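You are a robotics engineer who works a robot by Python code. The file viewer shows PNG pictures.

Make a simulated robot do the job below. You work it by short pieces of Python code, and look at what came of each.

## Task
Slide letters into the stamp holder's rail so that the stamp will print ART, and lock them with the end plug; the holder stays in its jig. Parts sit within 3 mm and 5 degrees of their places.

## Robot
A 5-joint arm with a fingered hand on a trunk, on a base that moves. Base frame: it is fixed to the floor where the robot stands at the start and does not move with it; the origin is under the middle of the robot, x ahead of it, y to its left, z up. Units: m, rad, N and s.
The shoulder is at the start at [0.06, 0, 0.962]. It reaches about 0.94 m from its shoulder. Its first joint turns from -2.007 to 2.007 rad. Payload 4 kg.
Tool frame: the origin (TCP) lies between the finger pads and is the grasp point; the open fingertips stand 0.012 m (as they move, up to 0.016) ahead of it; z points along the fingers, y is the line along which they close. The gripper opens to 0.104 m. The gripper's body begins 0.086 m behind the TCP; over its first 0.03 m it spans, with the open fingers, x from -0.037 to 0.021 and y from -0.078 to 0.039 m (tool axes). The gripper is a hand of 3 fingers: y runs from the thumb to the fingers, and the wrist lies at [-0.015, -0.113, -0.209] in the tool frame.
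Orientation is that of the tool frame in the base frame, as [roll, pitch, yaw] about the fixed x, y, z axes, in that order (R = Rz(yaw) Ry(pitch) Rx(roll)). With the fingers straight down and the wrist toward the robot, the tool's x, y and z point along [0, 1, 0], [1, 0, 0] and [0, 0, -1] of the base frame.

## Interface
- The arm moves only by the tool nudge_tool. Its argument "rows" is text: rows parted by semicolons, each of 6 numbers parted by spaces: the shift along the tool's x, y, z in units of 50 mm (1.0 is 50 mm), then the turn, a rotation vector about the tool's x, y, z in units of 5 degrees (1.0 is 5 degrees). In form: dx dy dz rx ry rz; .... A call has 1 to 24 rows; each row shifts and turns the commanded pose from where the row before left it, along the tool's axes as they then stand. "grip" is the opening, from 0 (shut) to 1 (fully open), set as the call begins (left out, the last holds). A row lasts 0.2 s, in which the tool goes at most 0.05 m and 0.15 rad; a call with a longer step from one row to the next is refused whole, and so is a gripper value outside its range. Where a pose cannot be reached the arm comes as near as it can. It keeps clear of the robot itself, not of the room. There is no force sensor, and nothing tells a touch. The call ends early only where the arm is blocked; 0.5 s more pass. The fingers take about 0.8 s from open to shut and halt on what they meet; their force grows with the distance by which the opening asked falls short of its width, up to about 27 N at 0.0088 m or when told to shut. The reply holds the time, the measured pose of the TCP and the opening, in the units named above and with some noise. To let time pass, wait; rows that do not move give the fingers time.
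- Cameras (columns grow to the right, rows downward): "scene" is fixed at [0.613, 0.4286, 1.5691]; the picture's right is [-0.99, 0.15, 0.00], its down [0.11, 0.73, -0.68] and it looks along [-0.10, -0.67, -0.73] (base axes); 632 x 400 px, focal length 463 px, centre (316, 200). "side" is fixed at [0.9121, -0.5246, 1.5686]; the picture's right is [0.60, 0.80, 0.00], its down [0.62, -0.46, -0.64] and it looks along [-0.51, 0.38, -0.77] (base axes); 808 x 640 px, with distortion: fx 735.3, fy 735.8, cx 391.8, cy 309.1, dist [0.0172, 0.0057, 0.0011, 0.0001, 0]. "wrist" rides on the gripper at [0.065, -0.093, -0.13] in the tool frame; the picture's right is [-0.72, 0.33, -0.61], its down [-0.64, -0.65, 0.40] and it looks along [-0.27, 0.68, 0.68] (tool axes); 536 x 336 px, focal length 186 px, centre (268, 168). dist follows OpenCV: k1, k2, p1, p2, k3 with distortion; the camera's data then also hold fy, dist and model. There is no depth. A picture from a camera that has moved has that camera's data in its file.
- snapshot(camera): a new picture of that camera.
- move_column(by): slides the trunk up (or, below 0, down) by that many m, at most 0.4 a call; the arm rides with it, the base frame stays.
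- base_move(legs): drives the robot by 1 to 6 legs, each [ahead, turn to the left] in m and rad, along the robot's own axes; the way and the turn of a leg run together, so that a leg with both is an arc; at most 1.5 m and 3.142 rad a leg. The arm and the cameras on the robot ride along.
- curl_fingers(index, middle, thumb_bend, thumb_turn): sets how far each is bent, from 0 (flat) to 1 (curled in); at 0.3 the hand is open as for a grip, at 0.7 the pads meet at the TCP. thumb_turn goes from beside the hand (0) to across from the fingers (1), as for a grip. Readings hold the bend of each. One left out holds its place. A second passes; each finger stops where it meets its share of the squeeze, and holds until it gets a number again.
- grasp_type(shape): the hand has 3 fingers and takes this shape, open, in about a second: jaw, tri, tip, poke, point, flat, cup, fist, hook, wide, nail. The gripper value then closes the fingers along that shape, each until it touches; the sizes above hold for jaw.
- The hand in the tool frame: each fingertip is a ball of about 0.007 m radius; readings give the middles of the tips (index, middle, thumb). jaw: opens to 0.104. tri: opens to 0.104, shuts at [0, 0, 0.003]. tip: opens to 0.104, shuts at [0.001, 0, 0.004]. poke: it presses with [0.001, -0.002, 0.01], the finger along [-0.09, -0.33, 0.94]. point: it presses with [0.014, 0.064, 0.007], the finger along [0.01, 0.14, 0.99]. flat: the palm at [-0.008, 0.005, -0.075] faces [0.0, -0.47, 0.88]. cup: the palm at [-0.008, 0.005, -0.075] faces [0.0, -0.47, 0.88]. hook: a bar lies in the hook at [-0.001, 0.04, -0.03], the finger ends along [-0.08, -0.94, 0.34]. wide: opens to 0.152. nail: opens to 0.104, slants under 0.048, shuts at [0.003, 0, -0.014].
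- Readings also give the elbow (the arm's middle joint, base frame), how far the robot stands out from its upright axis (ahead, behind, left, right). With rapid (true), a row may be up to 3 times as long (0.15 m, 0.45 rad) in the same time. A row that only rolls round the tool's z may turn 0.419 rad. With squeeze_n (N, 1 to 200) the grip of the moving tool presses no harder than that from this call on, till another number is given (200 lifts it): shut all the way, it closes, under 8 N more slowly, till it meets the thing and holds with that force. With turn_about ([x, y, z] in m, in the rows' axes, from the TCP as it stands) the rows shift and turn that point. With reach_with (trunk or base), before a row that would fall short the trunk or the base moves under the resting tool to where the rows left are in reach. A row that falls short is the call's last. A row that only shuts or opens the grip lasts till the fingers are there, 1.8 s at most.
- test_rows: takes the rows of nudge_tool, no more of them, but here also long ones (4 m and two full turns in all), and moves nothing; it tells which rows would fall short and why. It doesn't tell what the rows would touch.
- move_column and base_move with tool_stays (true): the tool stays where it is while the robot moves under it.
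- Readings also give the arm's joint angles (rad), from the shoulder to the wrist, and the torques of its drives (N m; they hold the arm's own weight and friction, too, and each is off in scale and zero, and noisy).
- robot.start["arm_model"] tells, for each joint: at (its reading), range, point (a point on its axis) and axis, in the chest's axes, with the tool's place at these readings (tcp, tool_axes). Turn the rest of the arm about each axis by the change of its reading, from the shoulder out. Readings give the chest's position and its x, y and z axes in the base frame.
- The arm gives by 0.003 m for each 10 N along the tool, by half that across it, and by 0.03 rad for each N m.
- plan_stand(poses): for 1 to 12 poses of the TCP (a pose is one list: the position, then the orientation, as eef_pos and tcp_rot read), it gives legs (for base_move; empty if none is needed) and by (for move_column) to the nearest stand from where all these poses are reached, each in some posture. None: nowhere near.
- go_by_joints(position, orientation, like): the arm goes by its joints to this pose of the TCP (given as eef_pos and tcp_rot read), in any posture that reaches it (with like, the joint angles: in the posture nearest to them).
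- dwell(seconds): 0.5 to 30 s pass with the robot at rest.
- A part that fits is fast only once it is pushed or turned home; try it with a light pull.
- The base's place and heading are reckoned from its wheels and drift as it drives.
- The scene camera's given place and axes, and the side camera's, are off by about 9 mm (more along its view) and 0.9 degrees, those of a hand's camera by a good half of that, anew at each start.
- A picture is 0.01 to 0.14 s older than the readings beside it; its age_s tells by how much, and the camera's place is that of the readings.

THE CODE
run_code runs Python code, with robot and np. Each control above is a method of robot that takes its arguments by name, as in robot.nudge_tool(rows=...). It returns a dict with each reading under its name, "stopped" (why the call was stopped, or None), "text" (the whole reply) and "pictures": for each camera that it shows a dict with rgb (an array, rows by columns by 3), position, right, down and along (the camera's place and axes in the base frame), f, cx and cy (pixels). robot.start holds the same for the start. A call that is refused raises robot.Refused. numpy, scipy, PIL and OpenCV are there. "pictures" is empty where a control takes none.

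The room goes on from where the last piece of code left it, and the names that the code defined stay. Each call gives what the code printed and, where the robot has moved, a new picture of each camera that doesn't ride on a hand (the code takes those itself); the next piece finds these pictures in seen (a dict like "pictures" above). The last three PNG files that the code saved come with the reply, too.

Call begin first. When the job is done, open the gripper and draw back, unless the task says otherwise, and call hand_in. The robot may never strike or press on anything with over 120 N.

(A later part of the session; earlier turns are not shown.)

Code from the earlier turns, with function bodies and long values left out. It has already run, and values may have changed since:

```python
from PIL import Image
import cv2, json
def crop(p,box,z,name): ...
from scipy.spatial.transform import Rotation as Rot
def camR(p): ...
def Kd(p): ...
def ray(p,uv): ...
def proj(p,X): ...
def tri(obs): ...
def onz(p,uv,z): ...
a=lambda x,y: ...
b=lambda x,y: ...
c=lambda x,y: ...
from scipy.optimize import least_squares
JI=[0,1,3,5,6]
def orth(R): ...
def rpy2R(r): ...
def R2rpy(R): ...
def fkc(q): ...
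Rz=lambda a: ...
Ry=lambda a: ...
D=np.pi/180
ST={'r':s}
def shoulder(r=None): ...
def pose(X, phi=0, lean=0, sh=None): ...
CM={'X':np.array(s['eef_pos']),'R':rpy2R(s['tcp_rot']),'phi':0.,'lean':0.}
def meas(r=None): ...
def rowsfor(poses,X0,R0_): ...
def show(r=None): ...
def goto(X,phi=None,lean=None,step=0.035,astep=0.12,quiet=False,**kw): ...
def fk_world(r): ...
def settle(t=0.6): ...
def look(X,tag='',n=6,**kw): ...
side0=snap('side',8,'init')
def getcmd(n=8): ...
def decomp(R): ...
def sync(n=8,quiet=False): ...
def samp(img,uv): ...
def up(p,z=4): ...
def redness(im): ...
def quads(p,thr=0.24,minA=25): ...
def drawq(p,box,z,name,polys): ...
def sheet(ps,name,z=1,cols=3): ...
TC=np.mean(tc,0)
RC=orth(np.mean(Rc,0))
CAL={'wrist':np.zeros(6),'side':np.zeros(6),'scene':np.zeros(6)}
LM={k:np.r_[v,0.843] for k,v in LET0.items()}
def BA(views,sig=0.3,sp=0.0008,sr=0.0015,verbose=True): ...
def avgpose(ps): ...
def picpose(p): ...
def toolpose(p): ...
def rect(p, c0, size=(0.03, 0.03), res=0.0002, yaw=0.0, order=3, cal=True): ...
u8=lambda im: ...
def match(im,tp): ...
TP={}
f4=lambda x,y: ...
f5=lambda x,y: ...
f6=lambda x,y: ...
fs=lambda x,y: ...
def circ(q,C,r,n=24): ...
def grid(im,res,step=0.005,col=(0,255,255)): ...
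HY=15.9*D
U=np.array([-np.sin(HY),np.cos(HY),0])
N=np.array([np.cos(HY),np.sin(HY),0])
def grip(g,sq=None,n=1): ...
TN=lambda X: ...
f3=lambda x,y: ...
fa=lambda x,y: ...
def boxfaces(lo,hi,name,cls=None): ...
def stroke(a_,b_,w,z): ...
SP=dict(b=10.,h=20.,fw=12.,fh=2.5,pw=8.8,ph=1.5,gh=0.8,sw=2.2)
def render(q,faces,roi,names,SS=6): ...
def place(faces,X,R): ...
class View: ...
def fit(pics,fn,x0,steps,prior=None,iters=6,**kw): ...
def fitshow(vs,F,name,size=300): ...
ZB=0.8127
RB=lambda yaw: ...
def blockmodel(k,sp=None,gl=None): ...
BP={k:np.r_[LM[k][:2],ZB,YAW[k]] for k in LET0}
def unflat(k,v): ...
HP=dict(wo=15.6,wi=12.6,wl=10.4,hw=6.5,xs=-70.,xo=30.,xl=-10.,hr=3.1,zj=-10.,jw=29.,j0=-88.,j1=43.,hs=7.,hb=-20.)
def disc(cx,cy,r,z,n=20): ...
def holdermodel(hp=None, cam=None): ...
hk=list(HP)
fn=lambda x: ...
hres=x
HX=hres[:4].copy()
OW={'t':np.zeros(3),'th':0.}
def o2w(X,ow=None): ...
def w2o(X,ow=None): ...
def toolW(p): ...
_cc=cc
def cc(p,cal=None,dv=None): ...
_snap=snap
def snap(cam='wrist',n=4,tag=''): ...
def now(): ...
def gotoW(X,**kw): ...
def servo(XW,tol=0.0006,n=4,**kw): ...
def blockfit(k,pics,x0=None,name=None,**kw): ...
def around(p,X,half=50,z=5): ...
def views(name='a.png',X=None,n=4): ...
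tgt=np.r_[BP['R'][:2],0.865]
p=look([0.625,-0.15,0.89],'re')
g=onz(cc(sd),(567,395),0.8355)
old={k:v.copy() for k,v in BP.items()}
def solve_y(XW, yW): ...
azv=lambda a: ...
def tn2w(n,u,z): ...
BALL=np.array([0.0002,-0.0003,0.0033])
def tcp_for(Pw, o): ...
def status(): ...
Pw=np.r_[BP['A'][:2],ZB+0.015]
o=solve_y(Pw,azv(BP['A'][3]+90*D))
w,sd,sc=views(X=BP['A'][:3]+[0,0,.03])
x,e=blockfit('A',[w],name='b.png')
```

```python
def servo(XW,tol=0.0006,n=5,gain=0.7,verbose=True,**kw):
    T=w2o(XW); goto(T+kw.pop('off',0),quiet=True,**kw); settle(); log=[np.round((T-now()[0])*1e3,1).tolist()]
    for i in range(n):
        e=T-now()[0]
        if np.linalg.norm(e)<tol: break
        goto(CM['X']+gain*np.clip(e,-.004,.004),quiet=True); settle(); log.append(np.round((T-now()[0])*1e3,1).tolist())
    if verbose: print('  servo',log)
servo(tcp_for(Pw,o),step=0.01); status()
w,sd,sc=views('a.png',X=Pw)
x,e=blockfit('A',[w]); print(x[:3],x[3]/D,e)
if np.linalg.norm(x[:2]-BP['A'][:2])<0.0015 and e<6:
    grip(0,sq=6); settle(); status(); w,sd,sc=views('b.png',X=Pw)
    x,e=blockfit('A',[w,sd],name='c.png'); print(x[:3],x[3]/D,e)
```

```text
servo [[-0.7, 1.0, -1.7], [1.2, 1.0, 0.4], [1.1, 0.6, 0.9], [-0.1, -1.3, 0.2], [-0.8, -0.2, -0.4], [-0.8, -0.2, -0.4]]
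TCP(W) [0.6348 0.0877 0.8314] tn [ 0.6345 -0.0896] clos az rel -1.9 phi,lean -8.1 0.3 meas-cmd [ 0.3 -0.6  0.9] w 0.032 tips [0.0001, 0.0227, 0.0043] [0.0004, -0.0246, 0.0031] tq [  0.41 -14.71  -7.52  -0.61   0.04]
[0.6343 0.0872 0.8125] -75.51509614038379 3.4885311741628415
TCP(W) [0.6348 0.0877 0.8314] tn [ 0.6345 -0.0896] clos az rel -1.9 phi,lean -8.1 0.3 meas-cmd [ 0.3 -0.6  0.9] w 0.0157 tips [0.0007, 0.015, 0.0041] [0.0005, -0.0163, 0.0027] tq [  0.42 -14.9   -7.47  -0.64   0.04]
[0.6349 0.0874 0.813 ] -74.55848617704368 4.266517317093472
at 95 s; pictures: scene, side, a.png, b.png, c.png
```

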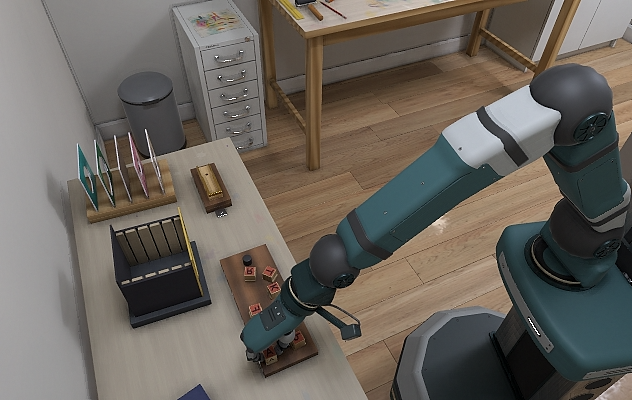

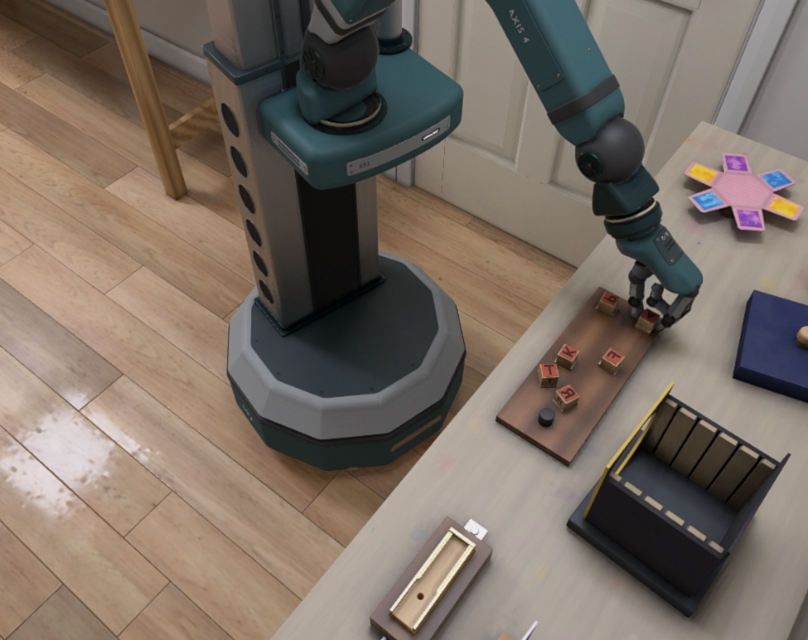

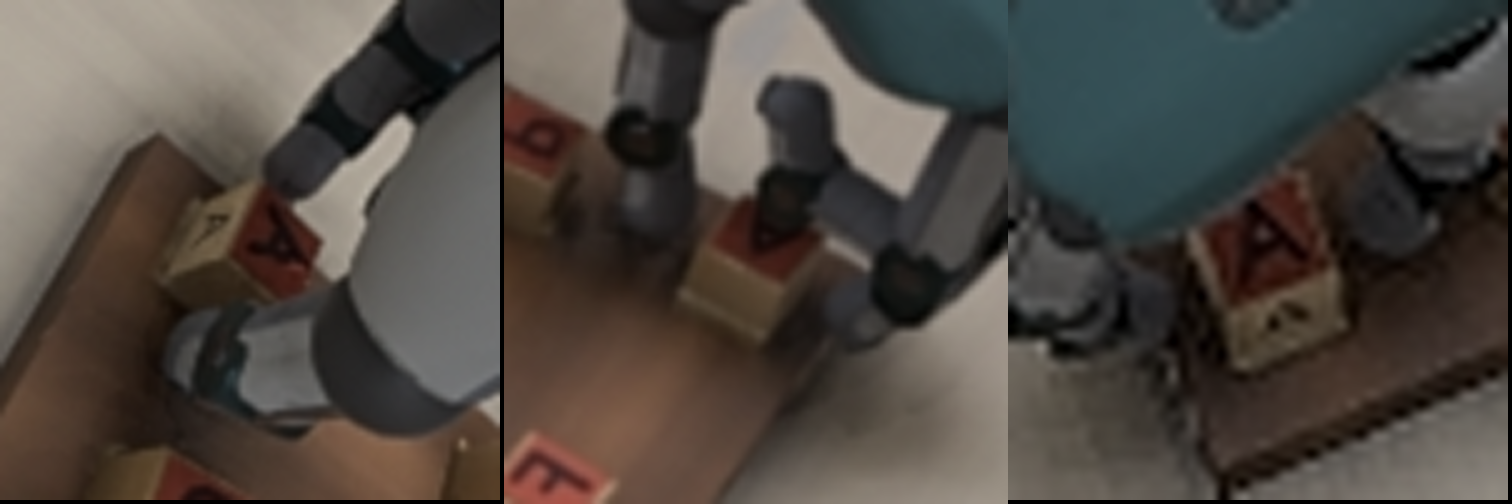

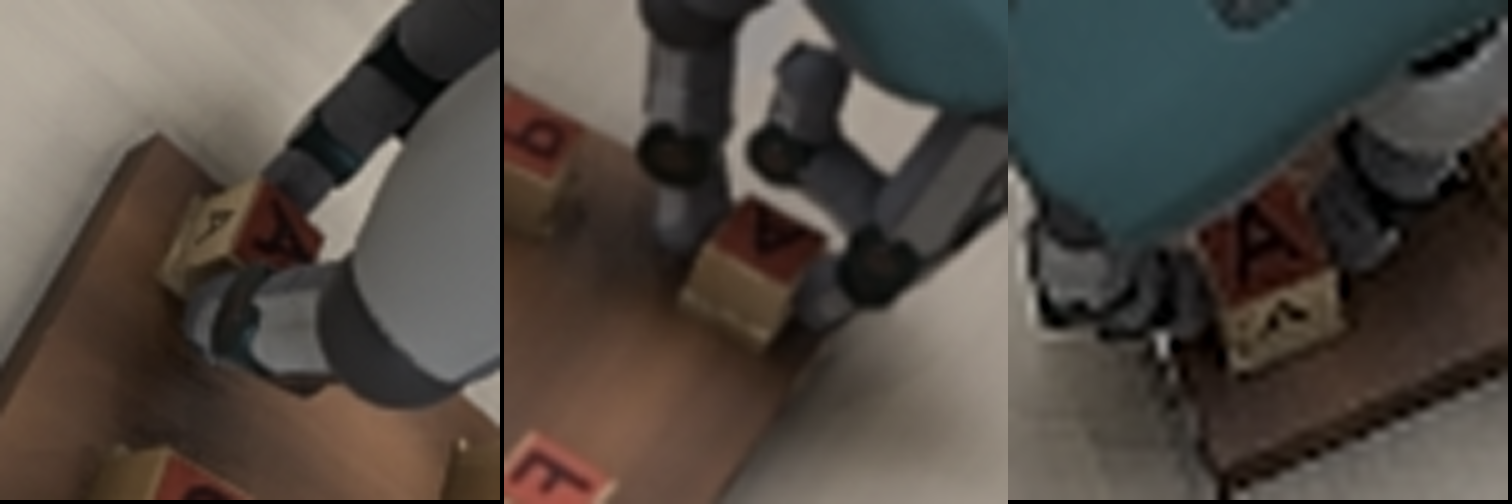

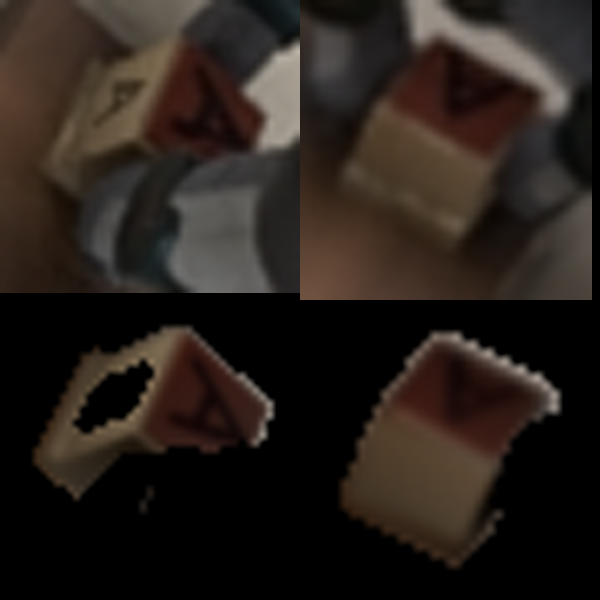

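```python
Xt,Rt=toolW(w); HELD={'k':'A','t':Rt.T@(x[:3]-Xt),'R':Rt.T@RB(x[3])}
def inhand(pics,name=None,prior=(2e-3,2e-3,2e-3,.1,.1,.1),update=True,iters=8):
    Xt,Rt=toolW(pics[0]); X0=Xt+Rt@HELD['t']; R0_=Rt@HELD['R']; M=blockmodel(HELD['k']); cz=np.array([0,0,.015])
    def ps(x):
        R=Rot.from_rotvec(x[3:]).as_matrix()@R0_; return X0+R0_@cz+x[:3]-R@cz,R
    fn=lambda x:place(M,*ps(x))
    x,sd,vs,e=fit(pics,fn,np.zeros(6),np.r_[[2e-4]*3,[1*D]*3],prior=prior,bgmax=0.7,iters=iters)
    X,R=ps(x)
    print('inhand shift mm',np.round(x[:3]*1e3,2),'rot deg',np.round(x[3:]/D,1),'sd',np.round(sd[:3]*1e3,2),np.round(sd[3:]/D,1),'e',round(e,1),'| up rel',round((np.arctan2(R[1,1],R[0,1])-HY)/D,1),'tilt(n,u)',np.round(TN(R[:,2])/D,1))
    if update: HELD.update(t=Rt.T@(X-Xt),R=Rt.T@R)
    if name: fitshow(vs,fn(x),name)
    return X,R
goto(CM['X']+[0,0,0.04],step=0.008); settle(); status()
w,sd,sc=views('a.png'); inhand([w,sd],'b.png',update=False); inhand([w],update=False);
```

```text
t 96.7 pos [0.6359 0.0878 0.8721] err mm [ 1.4 -0.5  1.6] rot err deg [ 0.02  0.1  -0.23] w 0.0157 stop None
TCP(W) [0.6356 0.0873 0.8716] tn [ 0.6352 -0.0901] clos az rel -1.9 phi,lean -8.1 0.3 meas-cmd [ 1.1 -0.9  1.1] w 0.0157 tips [0.0007, 0.015, 0.0041] [0.0005, -0.0163, 0.0027] tq [  0.38 -14.21  -7.86  -0.64   0.04]
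inhand shift mm [-0.39  0.16  0.21] rot deg [ 1.9  1.4 -0.3] sd [0.06 0.04 0.05] [0.3 0.3 0.2] e 4.3 | up rel -90.7 tilt(n,u) [ 0.8 -2.2]
inhand shift mm [-0.7   0.8   1.32] rot deg [ 1.9 -0.3  0.7] sd [0.14 0.08 0.14] [0.4 0.4 0.3] e 5.1 | up rel -89.7 tilt(n,u) [-0.8 -1.7]
at 97 s; pictures: scene, side, a.png, b.png
```

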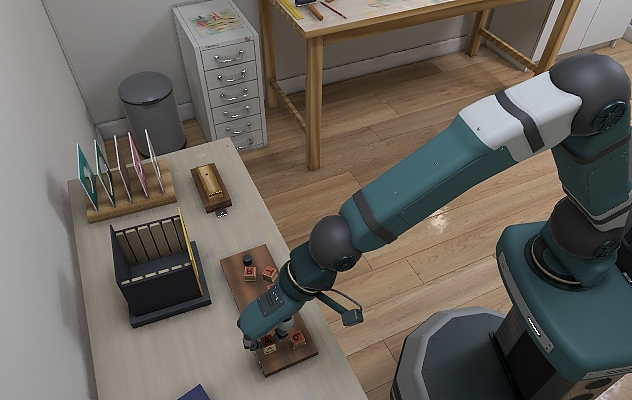

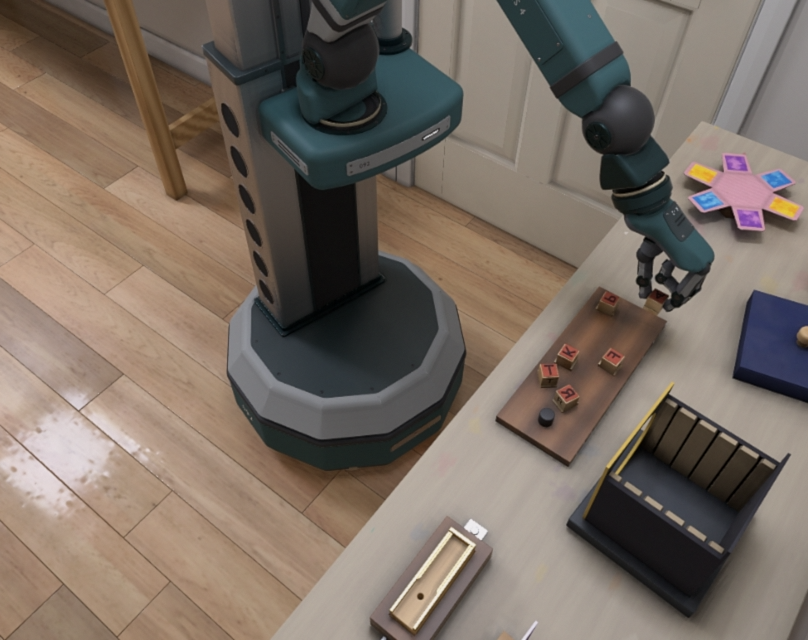

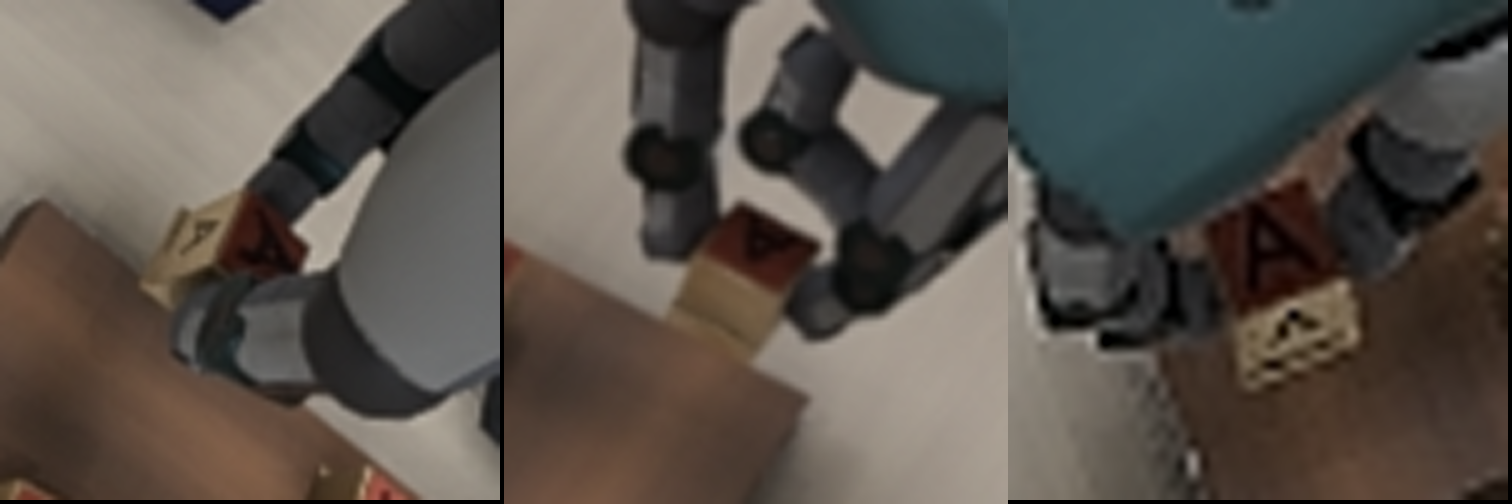

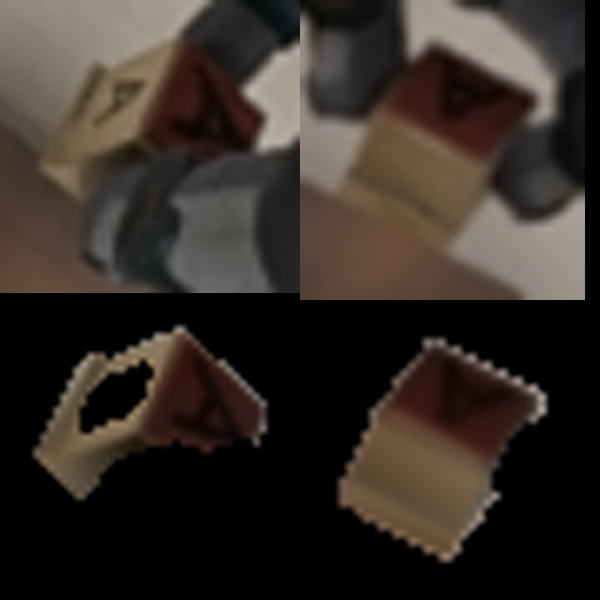

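```python
def base_state():
    r=ST['r']; c_=o2w(np.r_[r['robot x, y, heading'][:2],0]); h=r['robot x, y, heading'][2]+OW['th']-HY
    return TN(c_),h,TN(o2w(shoulder()))
def pb():
    c_,h,sh=base_state(); print('base tn',c_,'heading rel',round(h/D,1),'shoulder',sh)
def bmove(legs):
    r=robot.base_move(legs=legs); ST['r']=r
    if r['stopped']: print(r['text'])
    sync(6,quiet=True); return r
def arm_polar(az,rad=0.45,z=0.97,**kw):
    sh=o2w(shoulder()); X=sh+rad*azv(az+HY); X[2]=z; return gotoW(X,quiet=True,**kw)
def turn_to(h,z=0.97):
    d=h-base_state()[1]; n=int(np.ceil(abs(d)/(40*D)))
    for i in range(n):
        di=(h-base_state()[1])/(n-i); arm_polar(-di/2,z=z); bmove([[0,float(di)]])
goto(CM['X']+[0,0,0.10],quiet=True); arm_polar(-10*D,0.45)
bmove([[0.14,0]]); pb(); show()
turn_to(90*D); pb(); arm_polar(0); show(); print(ST['r']['text'])
```

```text
base tn [ 0.1355 -0.0359] heading rel -15.2 shoulder [ 0.1915 -0.0536]
t 101.4 pos [0.648  0.0503 0.9703] err mm [ 0.6  0.1 -0.5] rot err deg [-0.08 -0.08  0.02] w 0.0157 stop None
base tn [ 0.1375 -0.0383] heading rel 89.6 shoulder [0.1338 0.0222]
t 114.7 pos [0.5573 0.183  0.9715] err mm [1.9 1.7 1.5] rot err deg [ 0.19 -0.21  0.17] w 0.0154 stop None
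time_s: 114.7
eef_pos: [0.5573, 0.183, 0.9715]
tcp_rot: [3.137, 0.084, 1.942]
gripper_width: 0.0154
shape: tip
bend: [0.64, 1.0, 0.64, 1.0]
fingertips: [[0.0001, 0.0142, 0.0037], [-0.0088, -0.0025, -0.0587], [0.0004, -0.0147, 0.0034]]
joint angles: [1.585, -0.103, 0.0, 2.135, 0.0, 0.456, -0.138]
joint torques: [0.7, -7.34, 0.0, -8.28, 0.09, -0.66, -0.01]
elbow: [0.1269, 0.0616, 1.3029]
joints allow a turn about the tool's z of: [0.0, 0.0]
trunk travel left (down, up): [-0.477, 0.513]
robot x, y, heading: [0.1427, 0.0008, 1.841]
stands out: [0.286, 0.286, 0.326, 0.494]
chest position: [0.139, 0.0003, 0.9631]
chest axes: [[-0.2701, 0.9628, 0.0001], [-0.9628, -0.2701, 0.0001], [0.0001, -0.0001, 1.0]]
at 115 s; pictures: scene, side
```

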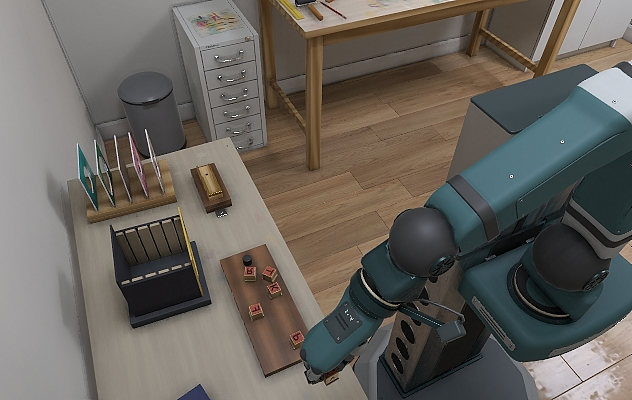

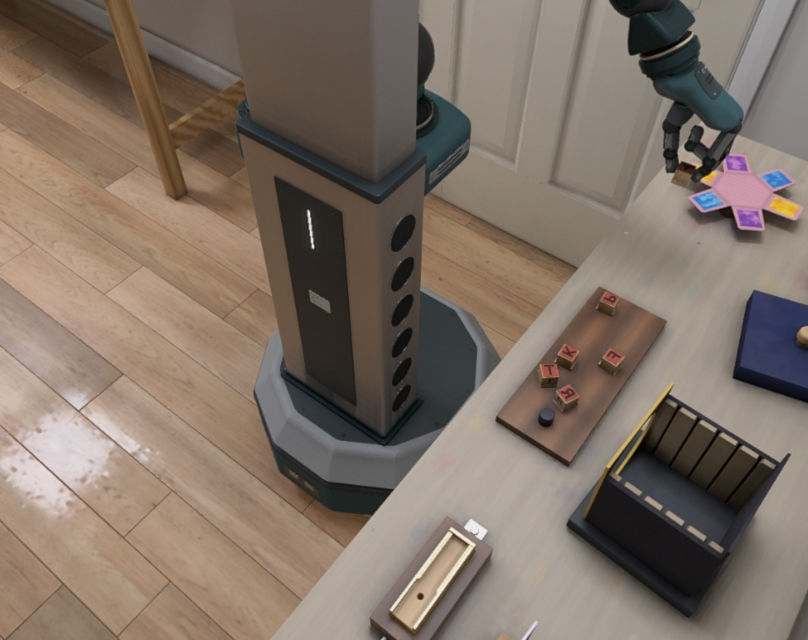

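```python
YT={'A':-74*D,'P':16*D,'F':196*D,'K':16*D,'R':85*D,'T':143*D}
STATIC=['P','F','K','T']
def lmobs(p,keys,win):
    out={}
    for k in keys:
        uv=proj(cc(p),LM[k])[0]
        if not(12<uv[0]<524 and 10<uv[1]<326): continue
        res=0.0002 if win<0.03 else 0.0004
        im=rect(p,LM[k],(win,win),res,yaw=YT[k]); tp=TP[k][18:-18,18:-18]
        if res>0.0003: tp=cv2.resize(tp,None,fx=.5,fy=.5,interpolation=cv2.INTER_AREA)
        dx,dy,sc=match(im[...,0].copy(),tp[...,0].copy())
        if sc<0.85: continue
        y=YT[k]; X=LM[k]+res*(dx*np.array([np.sin(y),-np.cos(y),0])-dy*np.array([np.cos(y),np.sin(y),0]))
        out[k]=(proj(cc(p),X)[0],round(float(sc),2))
    return out
def shift_ow(ow,c_,dx,dy,dth,dz=0):
    Q=Rz(dth); return {'t':Q@(ow['t']-c_)+c_+[dx,dy,dz],'th':ow['th']+dth}
def localize(pics,keys=None,verbose=True):
    ow0=dict(OW)
    for win in (0.07,0.024,0.024):
        obs=[(p,lmobs(p,keys or STATIC,win)) for p in pics]; ks=[k for _,o in obs for k in o]
        if len(set(ks))<2: print('too few landmarks',ks); return False
        c_=np.mean([LM[k] for k in ks],0); base=dict(OW)
        def f(x):
            e=[]
            for p,o in obs:
                p['ow']=shift_ow(base,c_,*x)
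                if o: e.append((proj(cc(p),[LM[k] for k in o])-np.array([o[k][0] for k in o])).ravel())
            return np.r_[np.concatenate(e)/0.2,(x[3]+base['t'][2])/0.0005]
        so=least_squares(f,np.zeros(4),x_scale=1e-3,loss='soft_l1'); e=f(so.x); OW.update(shift_ow(base,c_,*so.x))
    if verbose: print('loc',[{k:v[1] for k,v in o.items()} for _,o in obs],'rms px',round(float(np.sqrt(np.mean((e[:-1]*.2)**2))),2),'shift mm',np.round((c_-o2w(w2o(c_),ow0))*1e3,1),'dth',round((OW['th']-ow0['th'])/D,2))
    return True
def lookW(X,**kw): return look(w2o(X),**kw)
p=lookW(tn2w(0.60,-0.10,0.92)); Image.fromarray(p['rgb']).resize((1072,672)).save('a.png')
localize([p]); pb()
```

```text
t 116.7 pos [0.6078 0.0668 0.9212] err mm [ 3.4 -1.4  1.2] rot err deg [ 0.06 -0.14 -0.24] w 0.0153 stop None
loc [{'P': 0.97, 'K': 0.94, 'T': 0.96}] rms px 0.04 shift mm [2.  7.  0.2] dth 0.96
base tn [ 0.1389 -0.0394] heading rel 90.5 shoulder [0.1344 0.021 ]
at 117 s; pictures: scene, side, a.png
```

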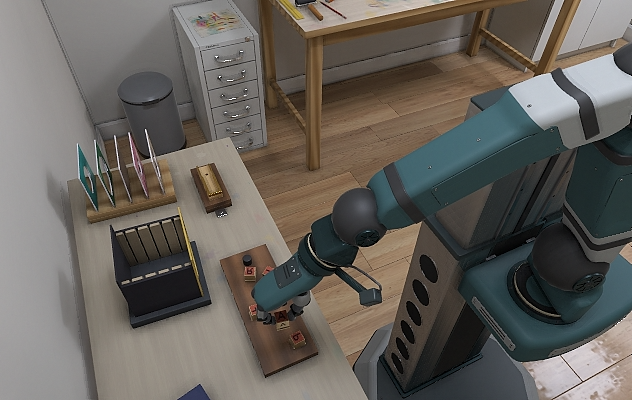

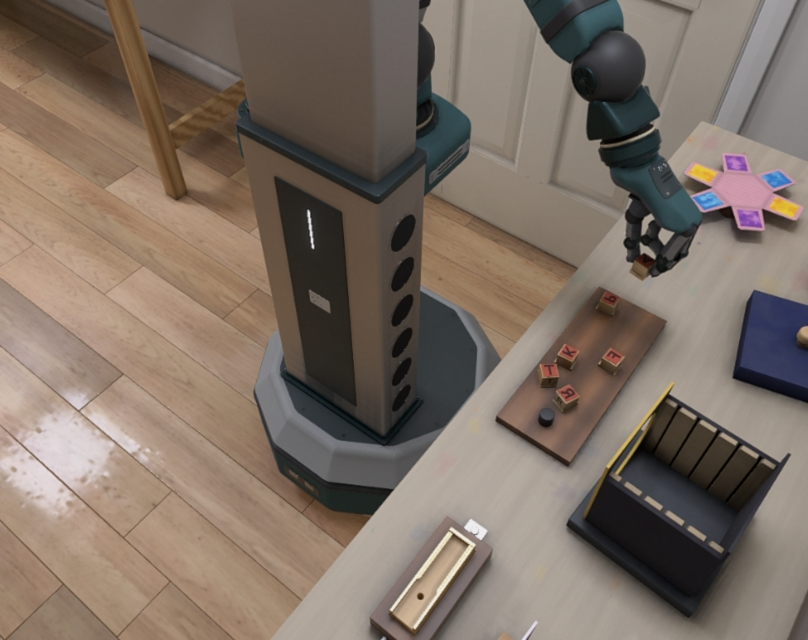

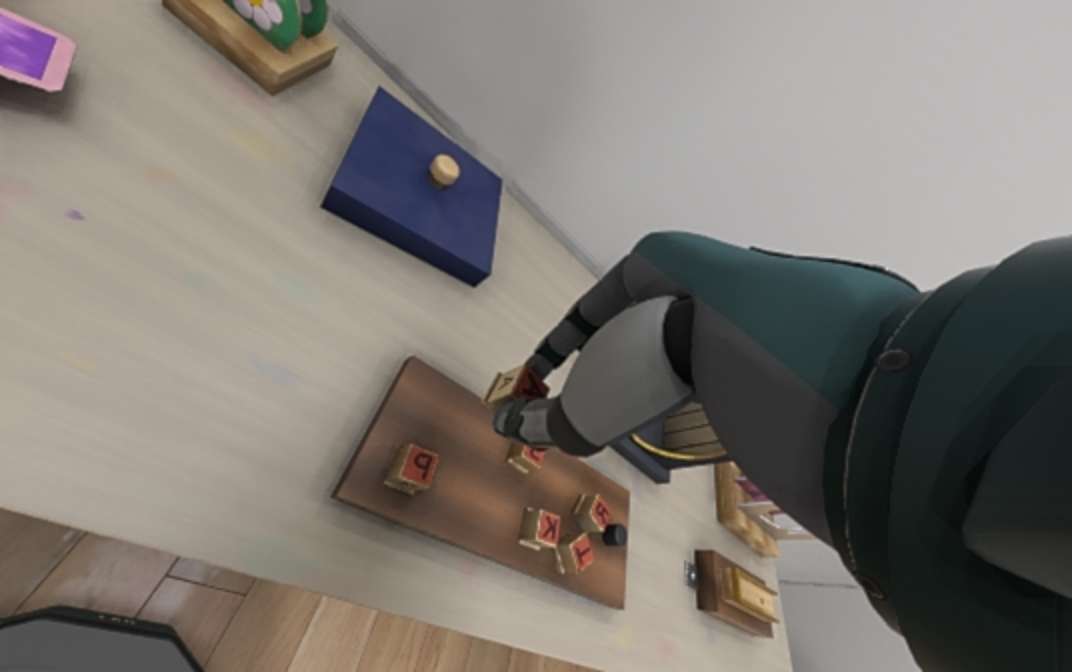

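```python
def drive_to_u(u,z=0.97):
    goto(np.r_[CM['X'][:2],max(z,CM['X'][2])],quiet=True); arm_polar(0,0.44,z)
    c_,h,sh=base_state(); bmove([[float((u-sh[1])/np.sin(h)),0]]); pb()
drive_to_u(-0.59)
p=lookW(tn2w(0.61,-0.17,0.91)); Image.fromarray(p['rgb']).resize((1072,672)).save('a.png')
localize([p]); pb(); status()
```

```text
base tn [ 0.1493 -0.6566] heading rel 91.4 shoulder [ 0.1488 -0.5956]
t 126.2 pos [ 0.6309 -0.0088  0.91  ] err mm [-0.6 -4.9  0.2] rot err deg [ 0.1   0.   -0.24] w 0.0155 stop None
loc [{'P': 0.97, 'F': 0.98, 'K': 0.97, 'T': 0.96}] rms px 0.06 shift mm [-4.2  1.2 -0.6] dth -0.08
base tn [ 0.1449 -0.6535] heading rel 91.3 shoulder [ 0.1446 -0.5927]
TCP(W) [ 0.6283 -0.0001  0.91  ] tn [ 0.6043 -0.1723] clos az rel 48.0 phi,lean -8.1 0.3 meas-cmd [-0.8 -5.   0.6] w 0.0155 tips [0.0001, 0.0142, 0.0037] [-0.0004, -0.0151, 0.004] tq [  0.35 -15.81  -8.32  -0.64   0.05]
at 126 s; pictures: scene, side, a.png
```

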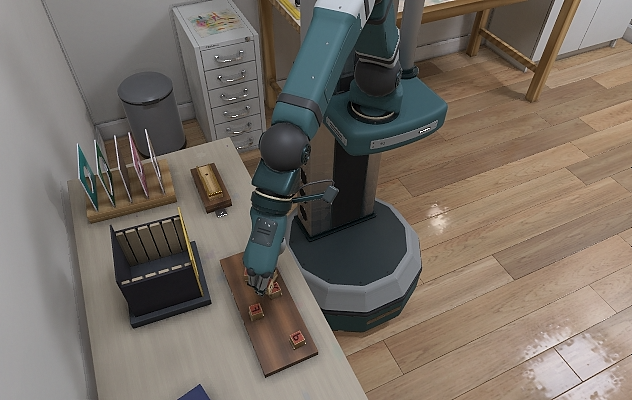

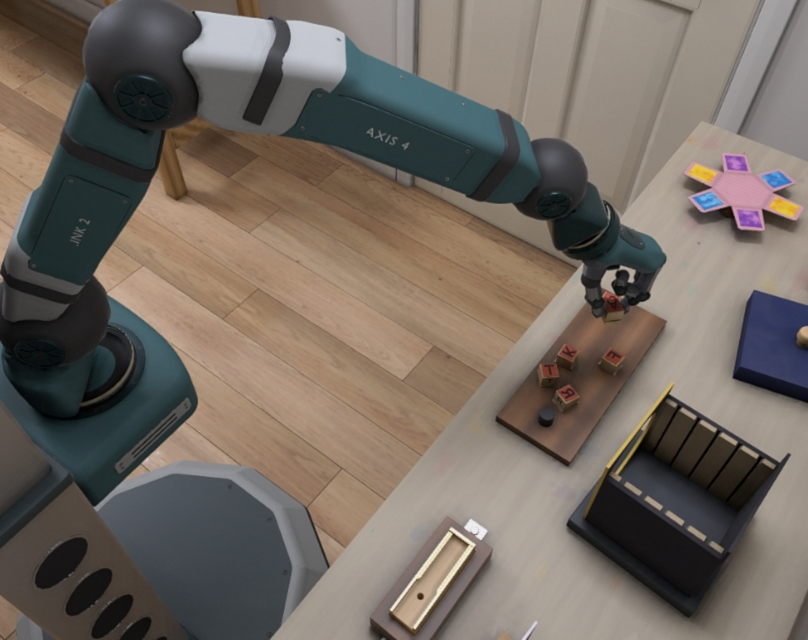

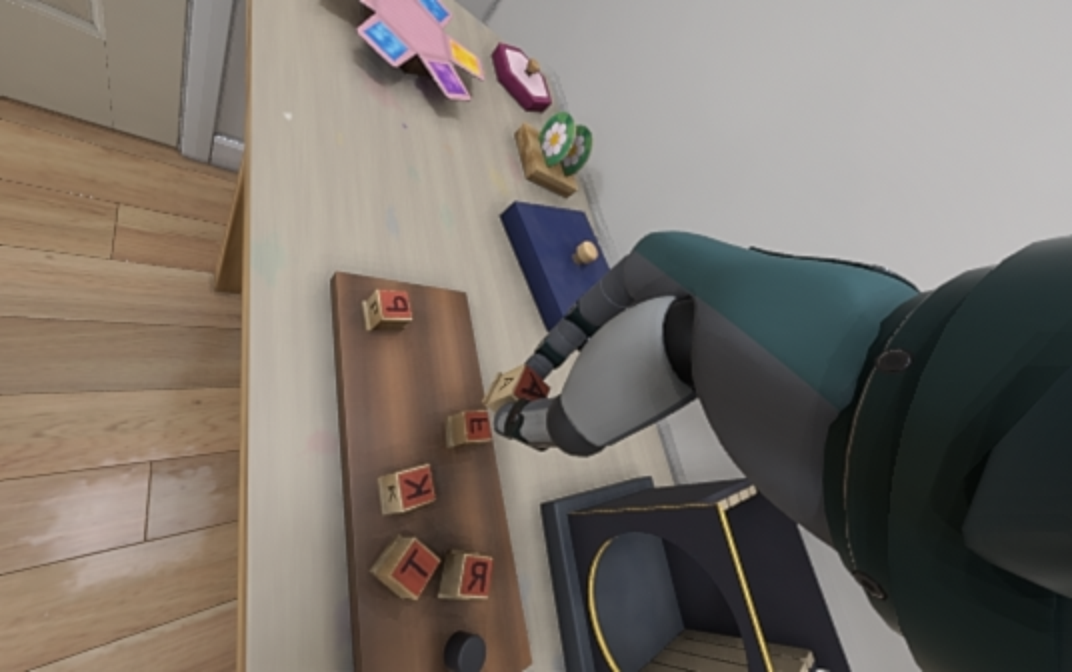

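```python
def Rw_at(XW,o=None):
    o=o or CM; return Rz(OW['th'])@pose(w2o(XW),o['phi'],o['lean'])
def tcp_for_block(Bw,o=None):
    X=np.array(Bw)+[0,0,.018]
    for i in range(3): X=np.array(Bw)-Rw_at(X,o)@HELD['t']
    return X
B=tn2w(0.628,-0.105,ZB)
gotoW(tcp_for_block(B)+[0,0,.05]); servo(tcp_for_block(B)+[0,0,.012],tol=0.001,n=3,step=0.012); sync(); status()
w,sd,sc=views('a.png'); localize([w],['P','F','K']); X,R=inhand([w,sd],'b.png',update=False); print(X-B)
```

```text
t 127.3 pos [0.6345 0.0606 0.8821] err mm [-0.6 -2.1  0.8] rot err deg [-0.02  0.19 -0.02] w 0.0155 stop None
  servo [[-1.0, 0.4, 0.7], [0.2, -0.3, -0.1]]
sync: dX mm [-0.23 -0.43 -0.21] dR [ 0.01  0.   -0.  ] res 0.0011
TCP(W) [0.6314 0.0718 0.8429] tn [ 0.6269 -0.104 ] clos az rel 51.0 phi,lean -8.1 0.3 meas-cmd [ 0.7  0.5 -0.2] w 0.0155 tips [0.0001, 0.0142, 0.0037] [-0.0004, -0.0151, 0.004] tq [  0.33 -18.79  -8.34  -0.65   0.05]
loc [{'P': 0.99, 'F': 0.95}] rms px 0.06 shift mm [ 0.1 -0.3 -0.1] dth 0.12
inhand shift mm [-0.69  0.09  1.19] rot deg [ 0.2  1.8 -0.8] sd [0.06 0.05 0.07] [0.3 0.3 0.2] e 3.7 | up rel -38.3 tilt(n,u) [ 1.5 -0.8]
[-0.0016  0.0001  0.0128]
at 130 s; pictures: scene, side, a.png, b.png
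```

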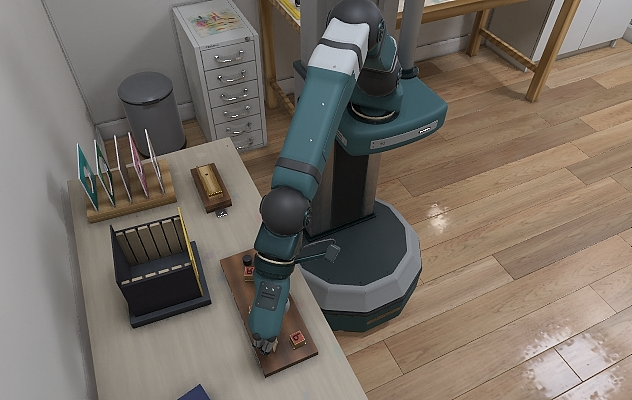

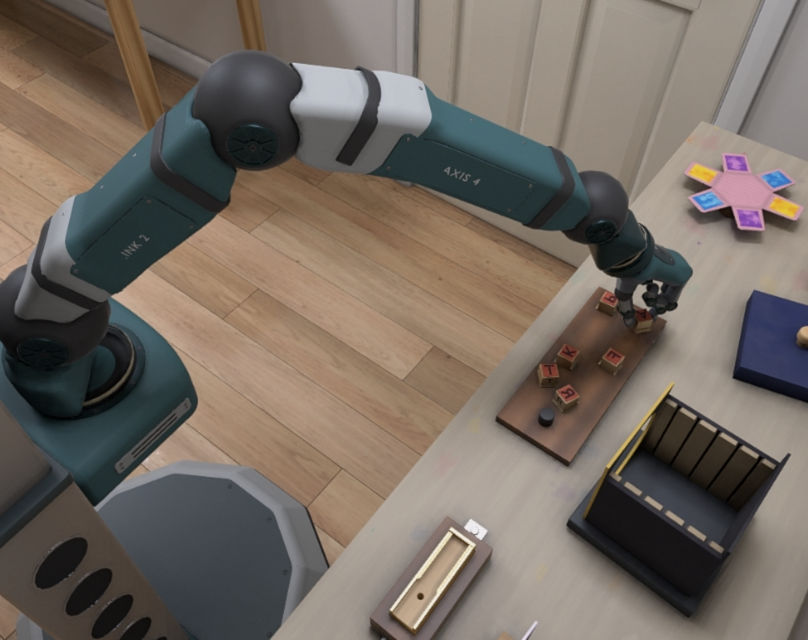

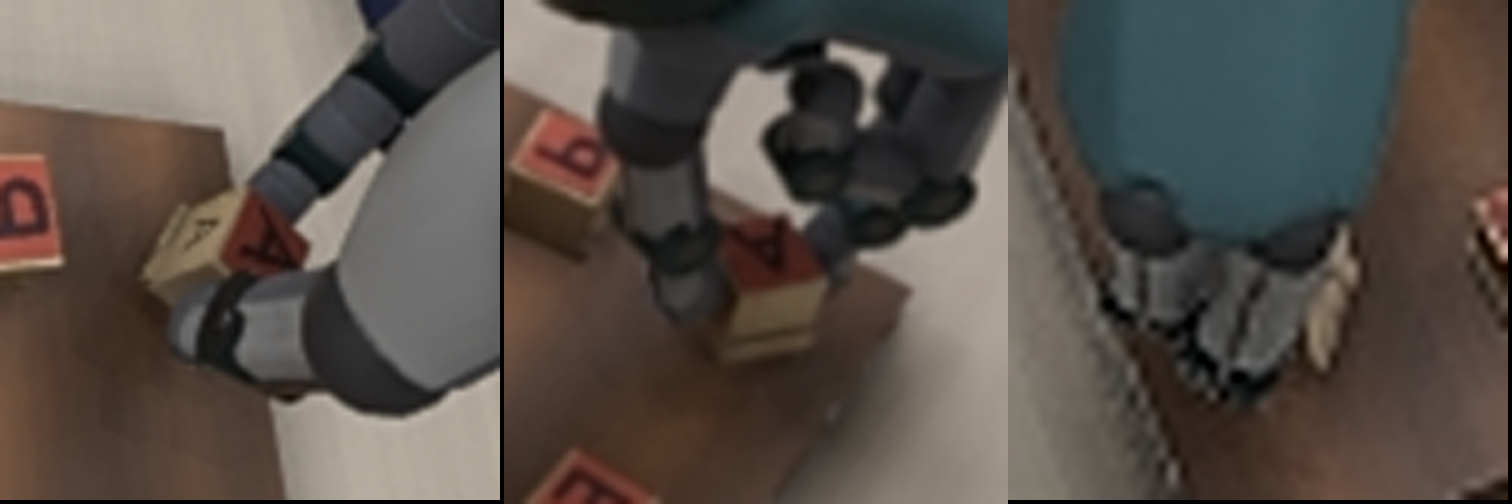

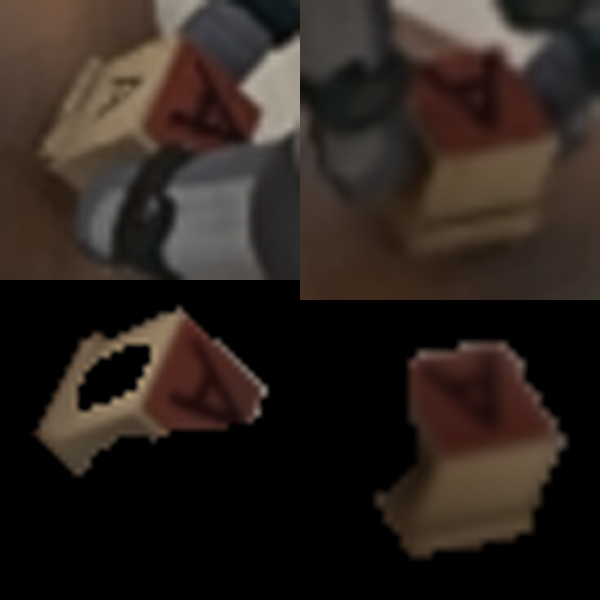

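```python
def dz(d,step=0.004):
    goto(CM['X']+[0,0,d],step=step,quiet=True); settle()
def held_pose():
    X,R=now(); X=o2w(X);R=Rz(OW['th'])@R; return X+R@HELD['t'],R@HELD['R']
def tq(): return np.array(ST['r']['joint torques'])[JI]
def setdown(zs,press=0.0008):
    dz(-(held_pose()[0][2]-zs-0.003)); print('  gap',round((held_pose()[0][2]-zs)*1e3,1),tq())
    for i in range(6):
        g=held_pose()[0][2]-zs
        if g<-0.0002: break
        dz(-min(0.002,g+press)); print('  gap',round((held_pose()[0][2]-zs)*1e3,1),'meas-cmd z',round((now()[0]-CM['X'])[2]*1e3,1),tq())
        if (now()[0]-CM['X'])[2]>0.004: break
setdown(ZB)
Xh,Rh=held_pose(); grip(0.30); settle(); dz(0.035,0.008); status()
w,sd,sc=views('a.png',X=B+[0,0,.02]); x,e=blockfit('A',[w,sd],np.r_[Xh[:2],ZB,np.arctan2(Rh[1,1],Rh[0,1])],name='b.png'); BP['A']=x; print(TN(x),(x[3]-HY)/D,e,'vs held',(x[:2]-Xh[:2])*1e3)
```

```text
gap 3.2 [  0.43 -18.97  -8.37  -0.64   0.03]
  gap 0.3 meas-cmd z -0.9 [  0.53 -19.    -8.19  -0.64   0.02]
  gap -1.2 meas-cmd z -1.3 [  0.37 -18.75  -8.22  -0.63   0.03]
TCP(W) [0.6295 0.0699 0.8656] tn [ 0.6246 -0.1053] clos az rel 51.1 phi,lean -8.1 0.3 meas-cmd [-1.3 -1.1 -0.4] w 0.0313 tips [-0.0001, 0.0228, 0.0038] [0.0001, -0.0239, 0.0023] tq [  0.39 -18.23  -8.47  -0.67   0.03]
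[ 0.6267 -0.1038] -37.98164590602952 3.0911926511101386 vs held [-1.4148  0.1122]
at 138 s; pictures: scene, side, a.png, b.png
```

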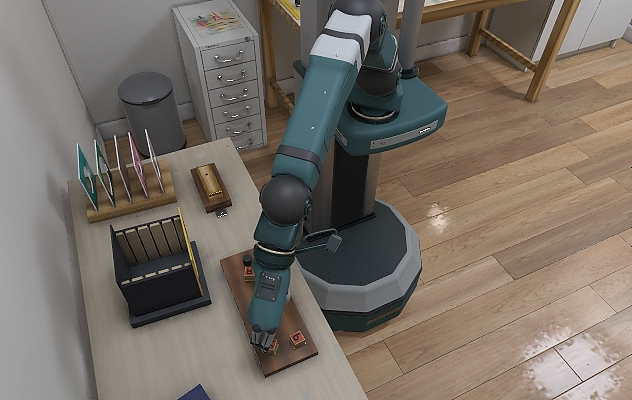

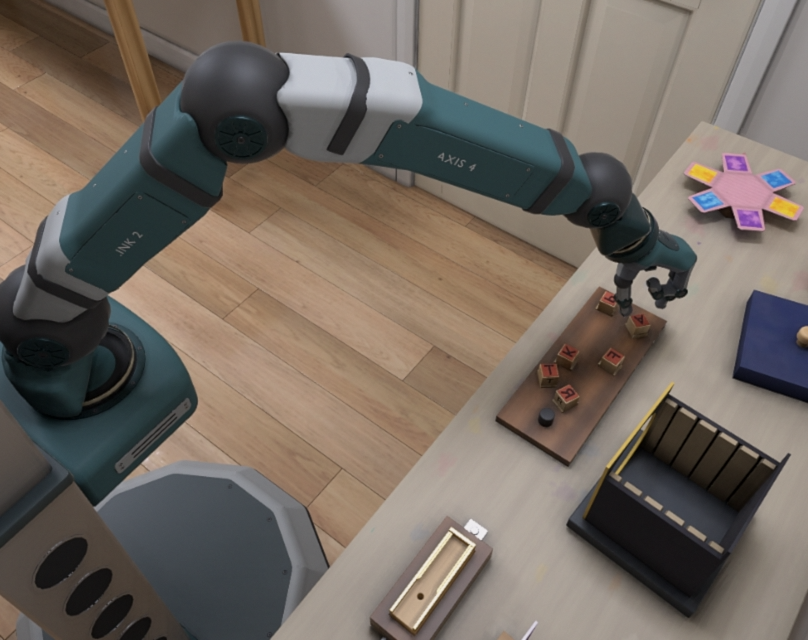

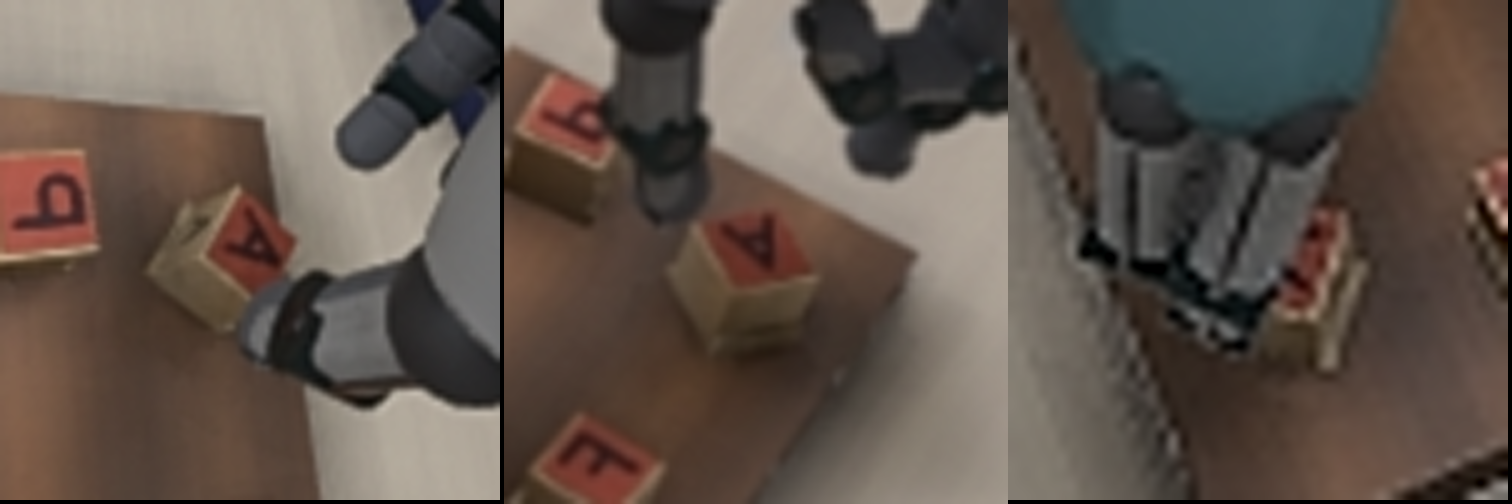

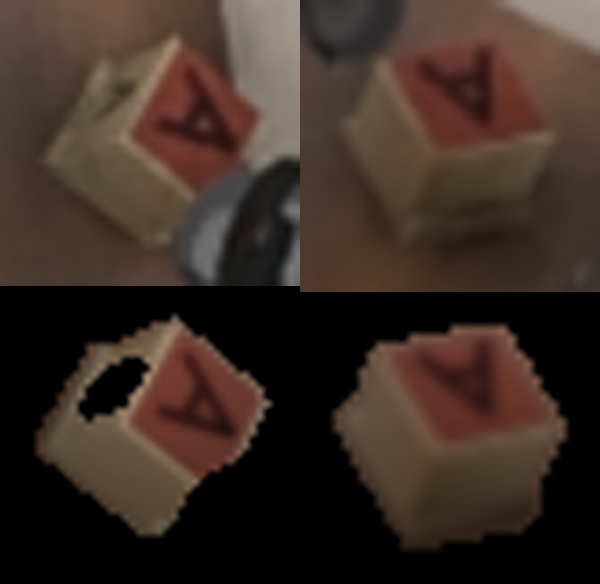

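```python
dz(0.03,0.02)
hv=[]
for (n_,u_,z_),ph,le in [((0.60,-0.42,0.90),0,0),((0.615,-0.555,0.885),0,0),((0.66,-0.59,0.875),0,0),((0.64,-0.62,0.87),0,0),((0.58,-0.60,0.87),0,20),((0.63,-0.56,0.88),-25,0),((0.63,-0.60,0.885),25,0)]:
    hv.append(lookW(tn2w(n_,u_,z_),phi=ph*D,lean=le*D,tag='hold'))
gotoW(tn2w(0.58,-0.45,0.93),phi=0,lean=0)
sheet([around(p,HX[:3]+0.02*U,110,2.4) for p in hv],'a.png')
```

```text
t 142.4 pos [ 0.6922 -0.2493  0.8993] err mm [ 2.1 -0.2 -1.2] rot err deg [-0.14 -0.2   0.2 ] w 0.0313 stop None
t 144.4 pos [ 0.7419 -0.3742  0.887 ] err mm [2.6 1.5 1.5] rot err deg [ 0.08  0.12 -0.04] w 0.0313 stop None
t 145.9 pos [ 0.794  -0.3968  0.875 ] err mm [ 2.2  1.1 -0.5] rot err deg [ 0.04 -0.14 -0.02] w 0.0313 stop None
t 147.2 pos [ 0.7802 -0.4314  0.87  ] err mm [ 0.   0.7 -0.5] rot err deg [ 0.13 -0.07  0.12] w 0.0313 stop None
t 148.9 pos [ 0.7213 -0.4285  0.8716] err mm [ 4.3 -0.3  1.1] rot err deg [-0.13  0.88 -0.14] w 0.0313 stop None
t 151.1 pos [ 0.759  -0.3767  0.88  ] err mm [ 3.9 -0.  -0.5] rot err deg [-0.3   0.83 -0.22] w 0.0313 stop None
t 153.9 pos [ 0.7689 -0.4149  0.8849] err mm [ 3.6  0.4 -0.6] rot err deg [-0.1   0.81  0.03] w 0.0313 stop None
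t 155.7 pos [ 0.682  -0.2821  0.9293] err mm [ 3.6  1.1 -1.2] rot err deg [-0.54  0.78 -0.01] w 0.0313 stop None
at 156 s; pictures: scene, side, a.png
```

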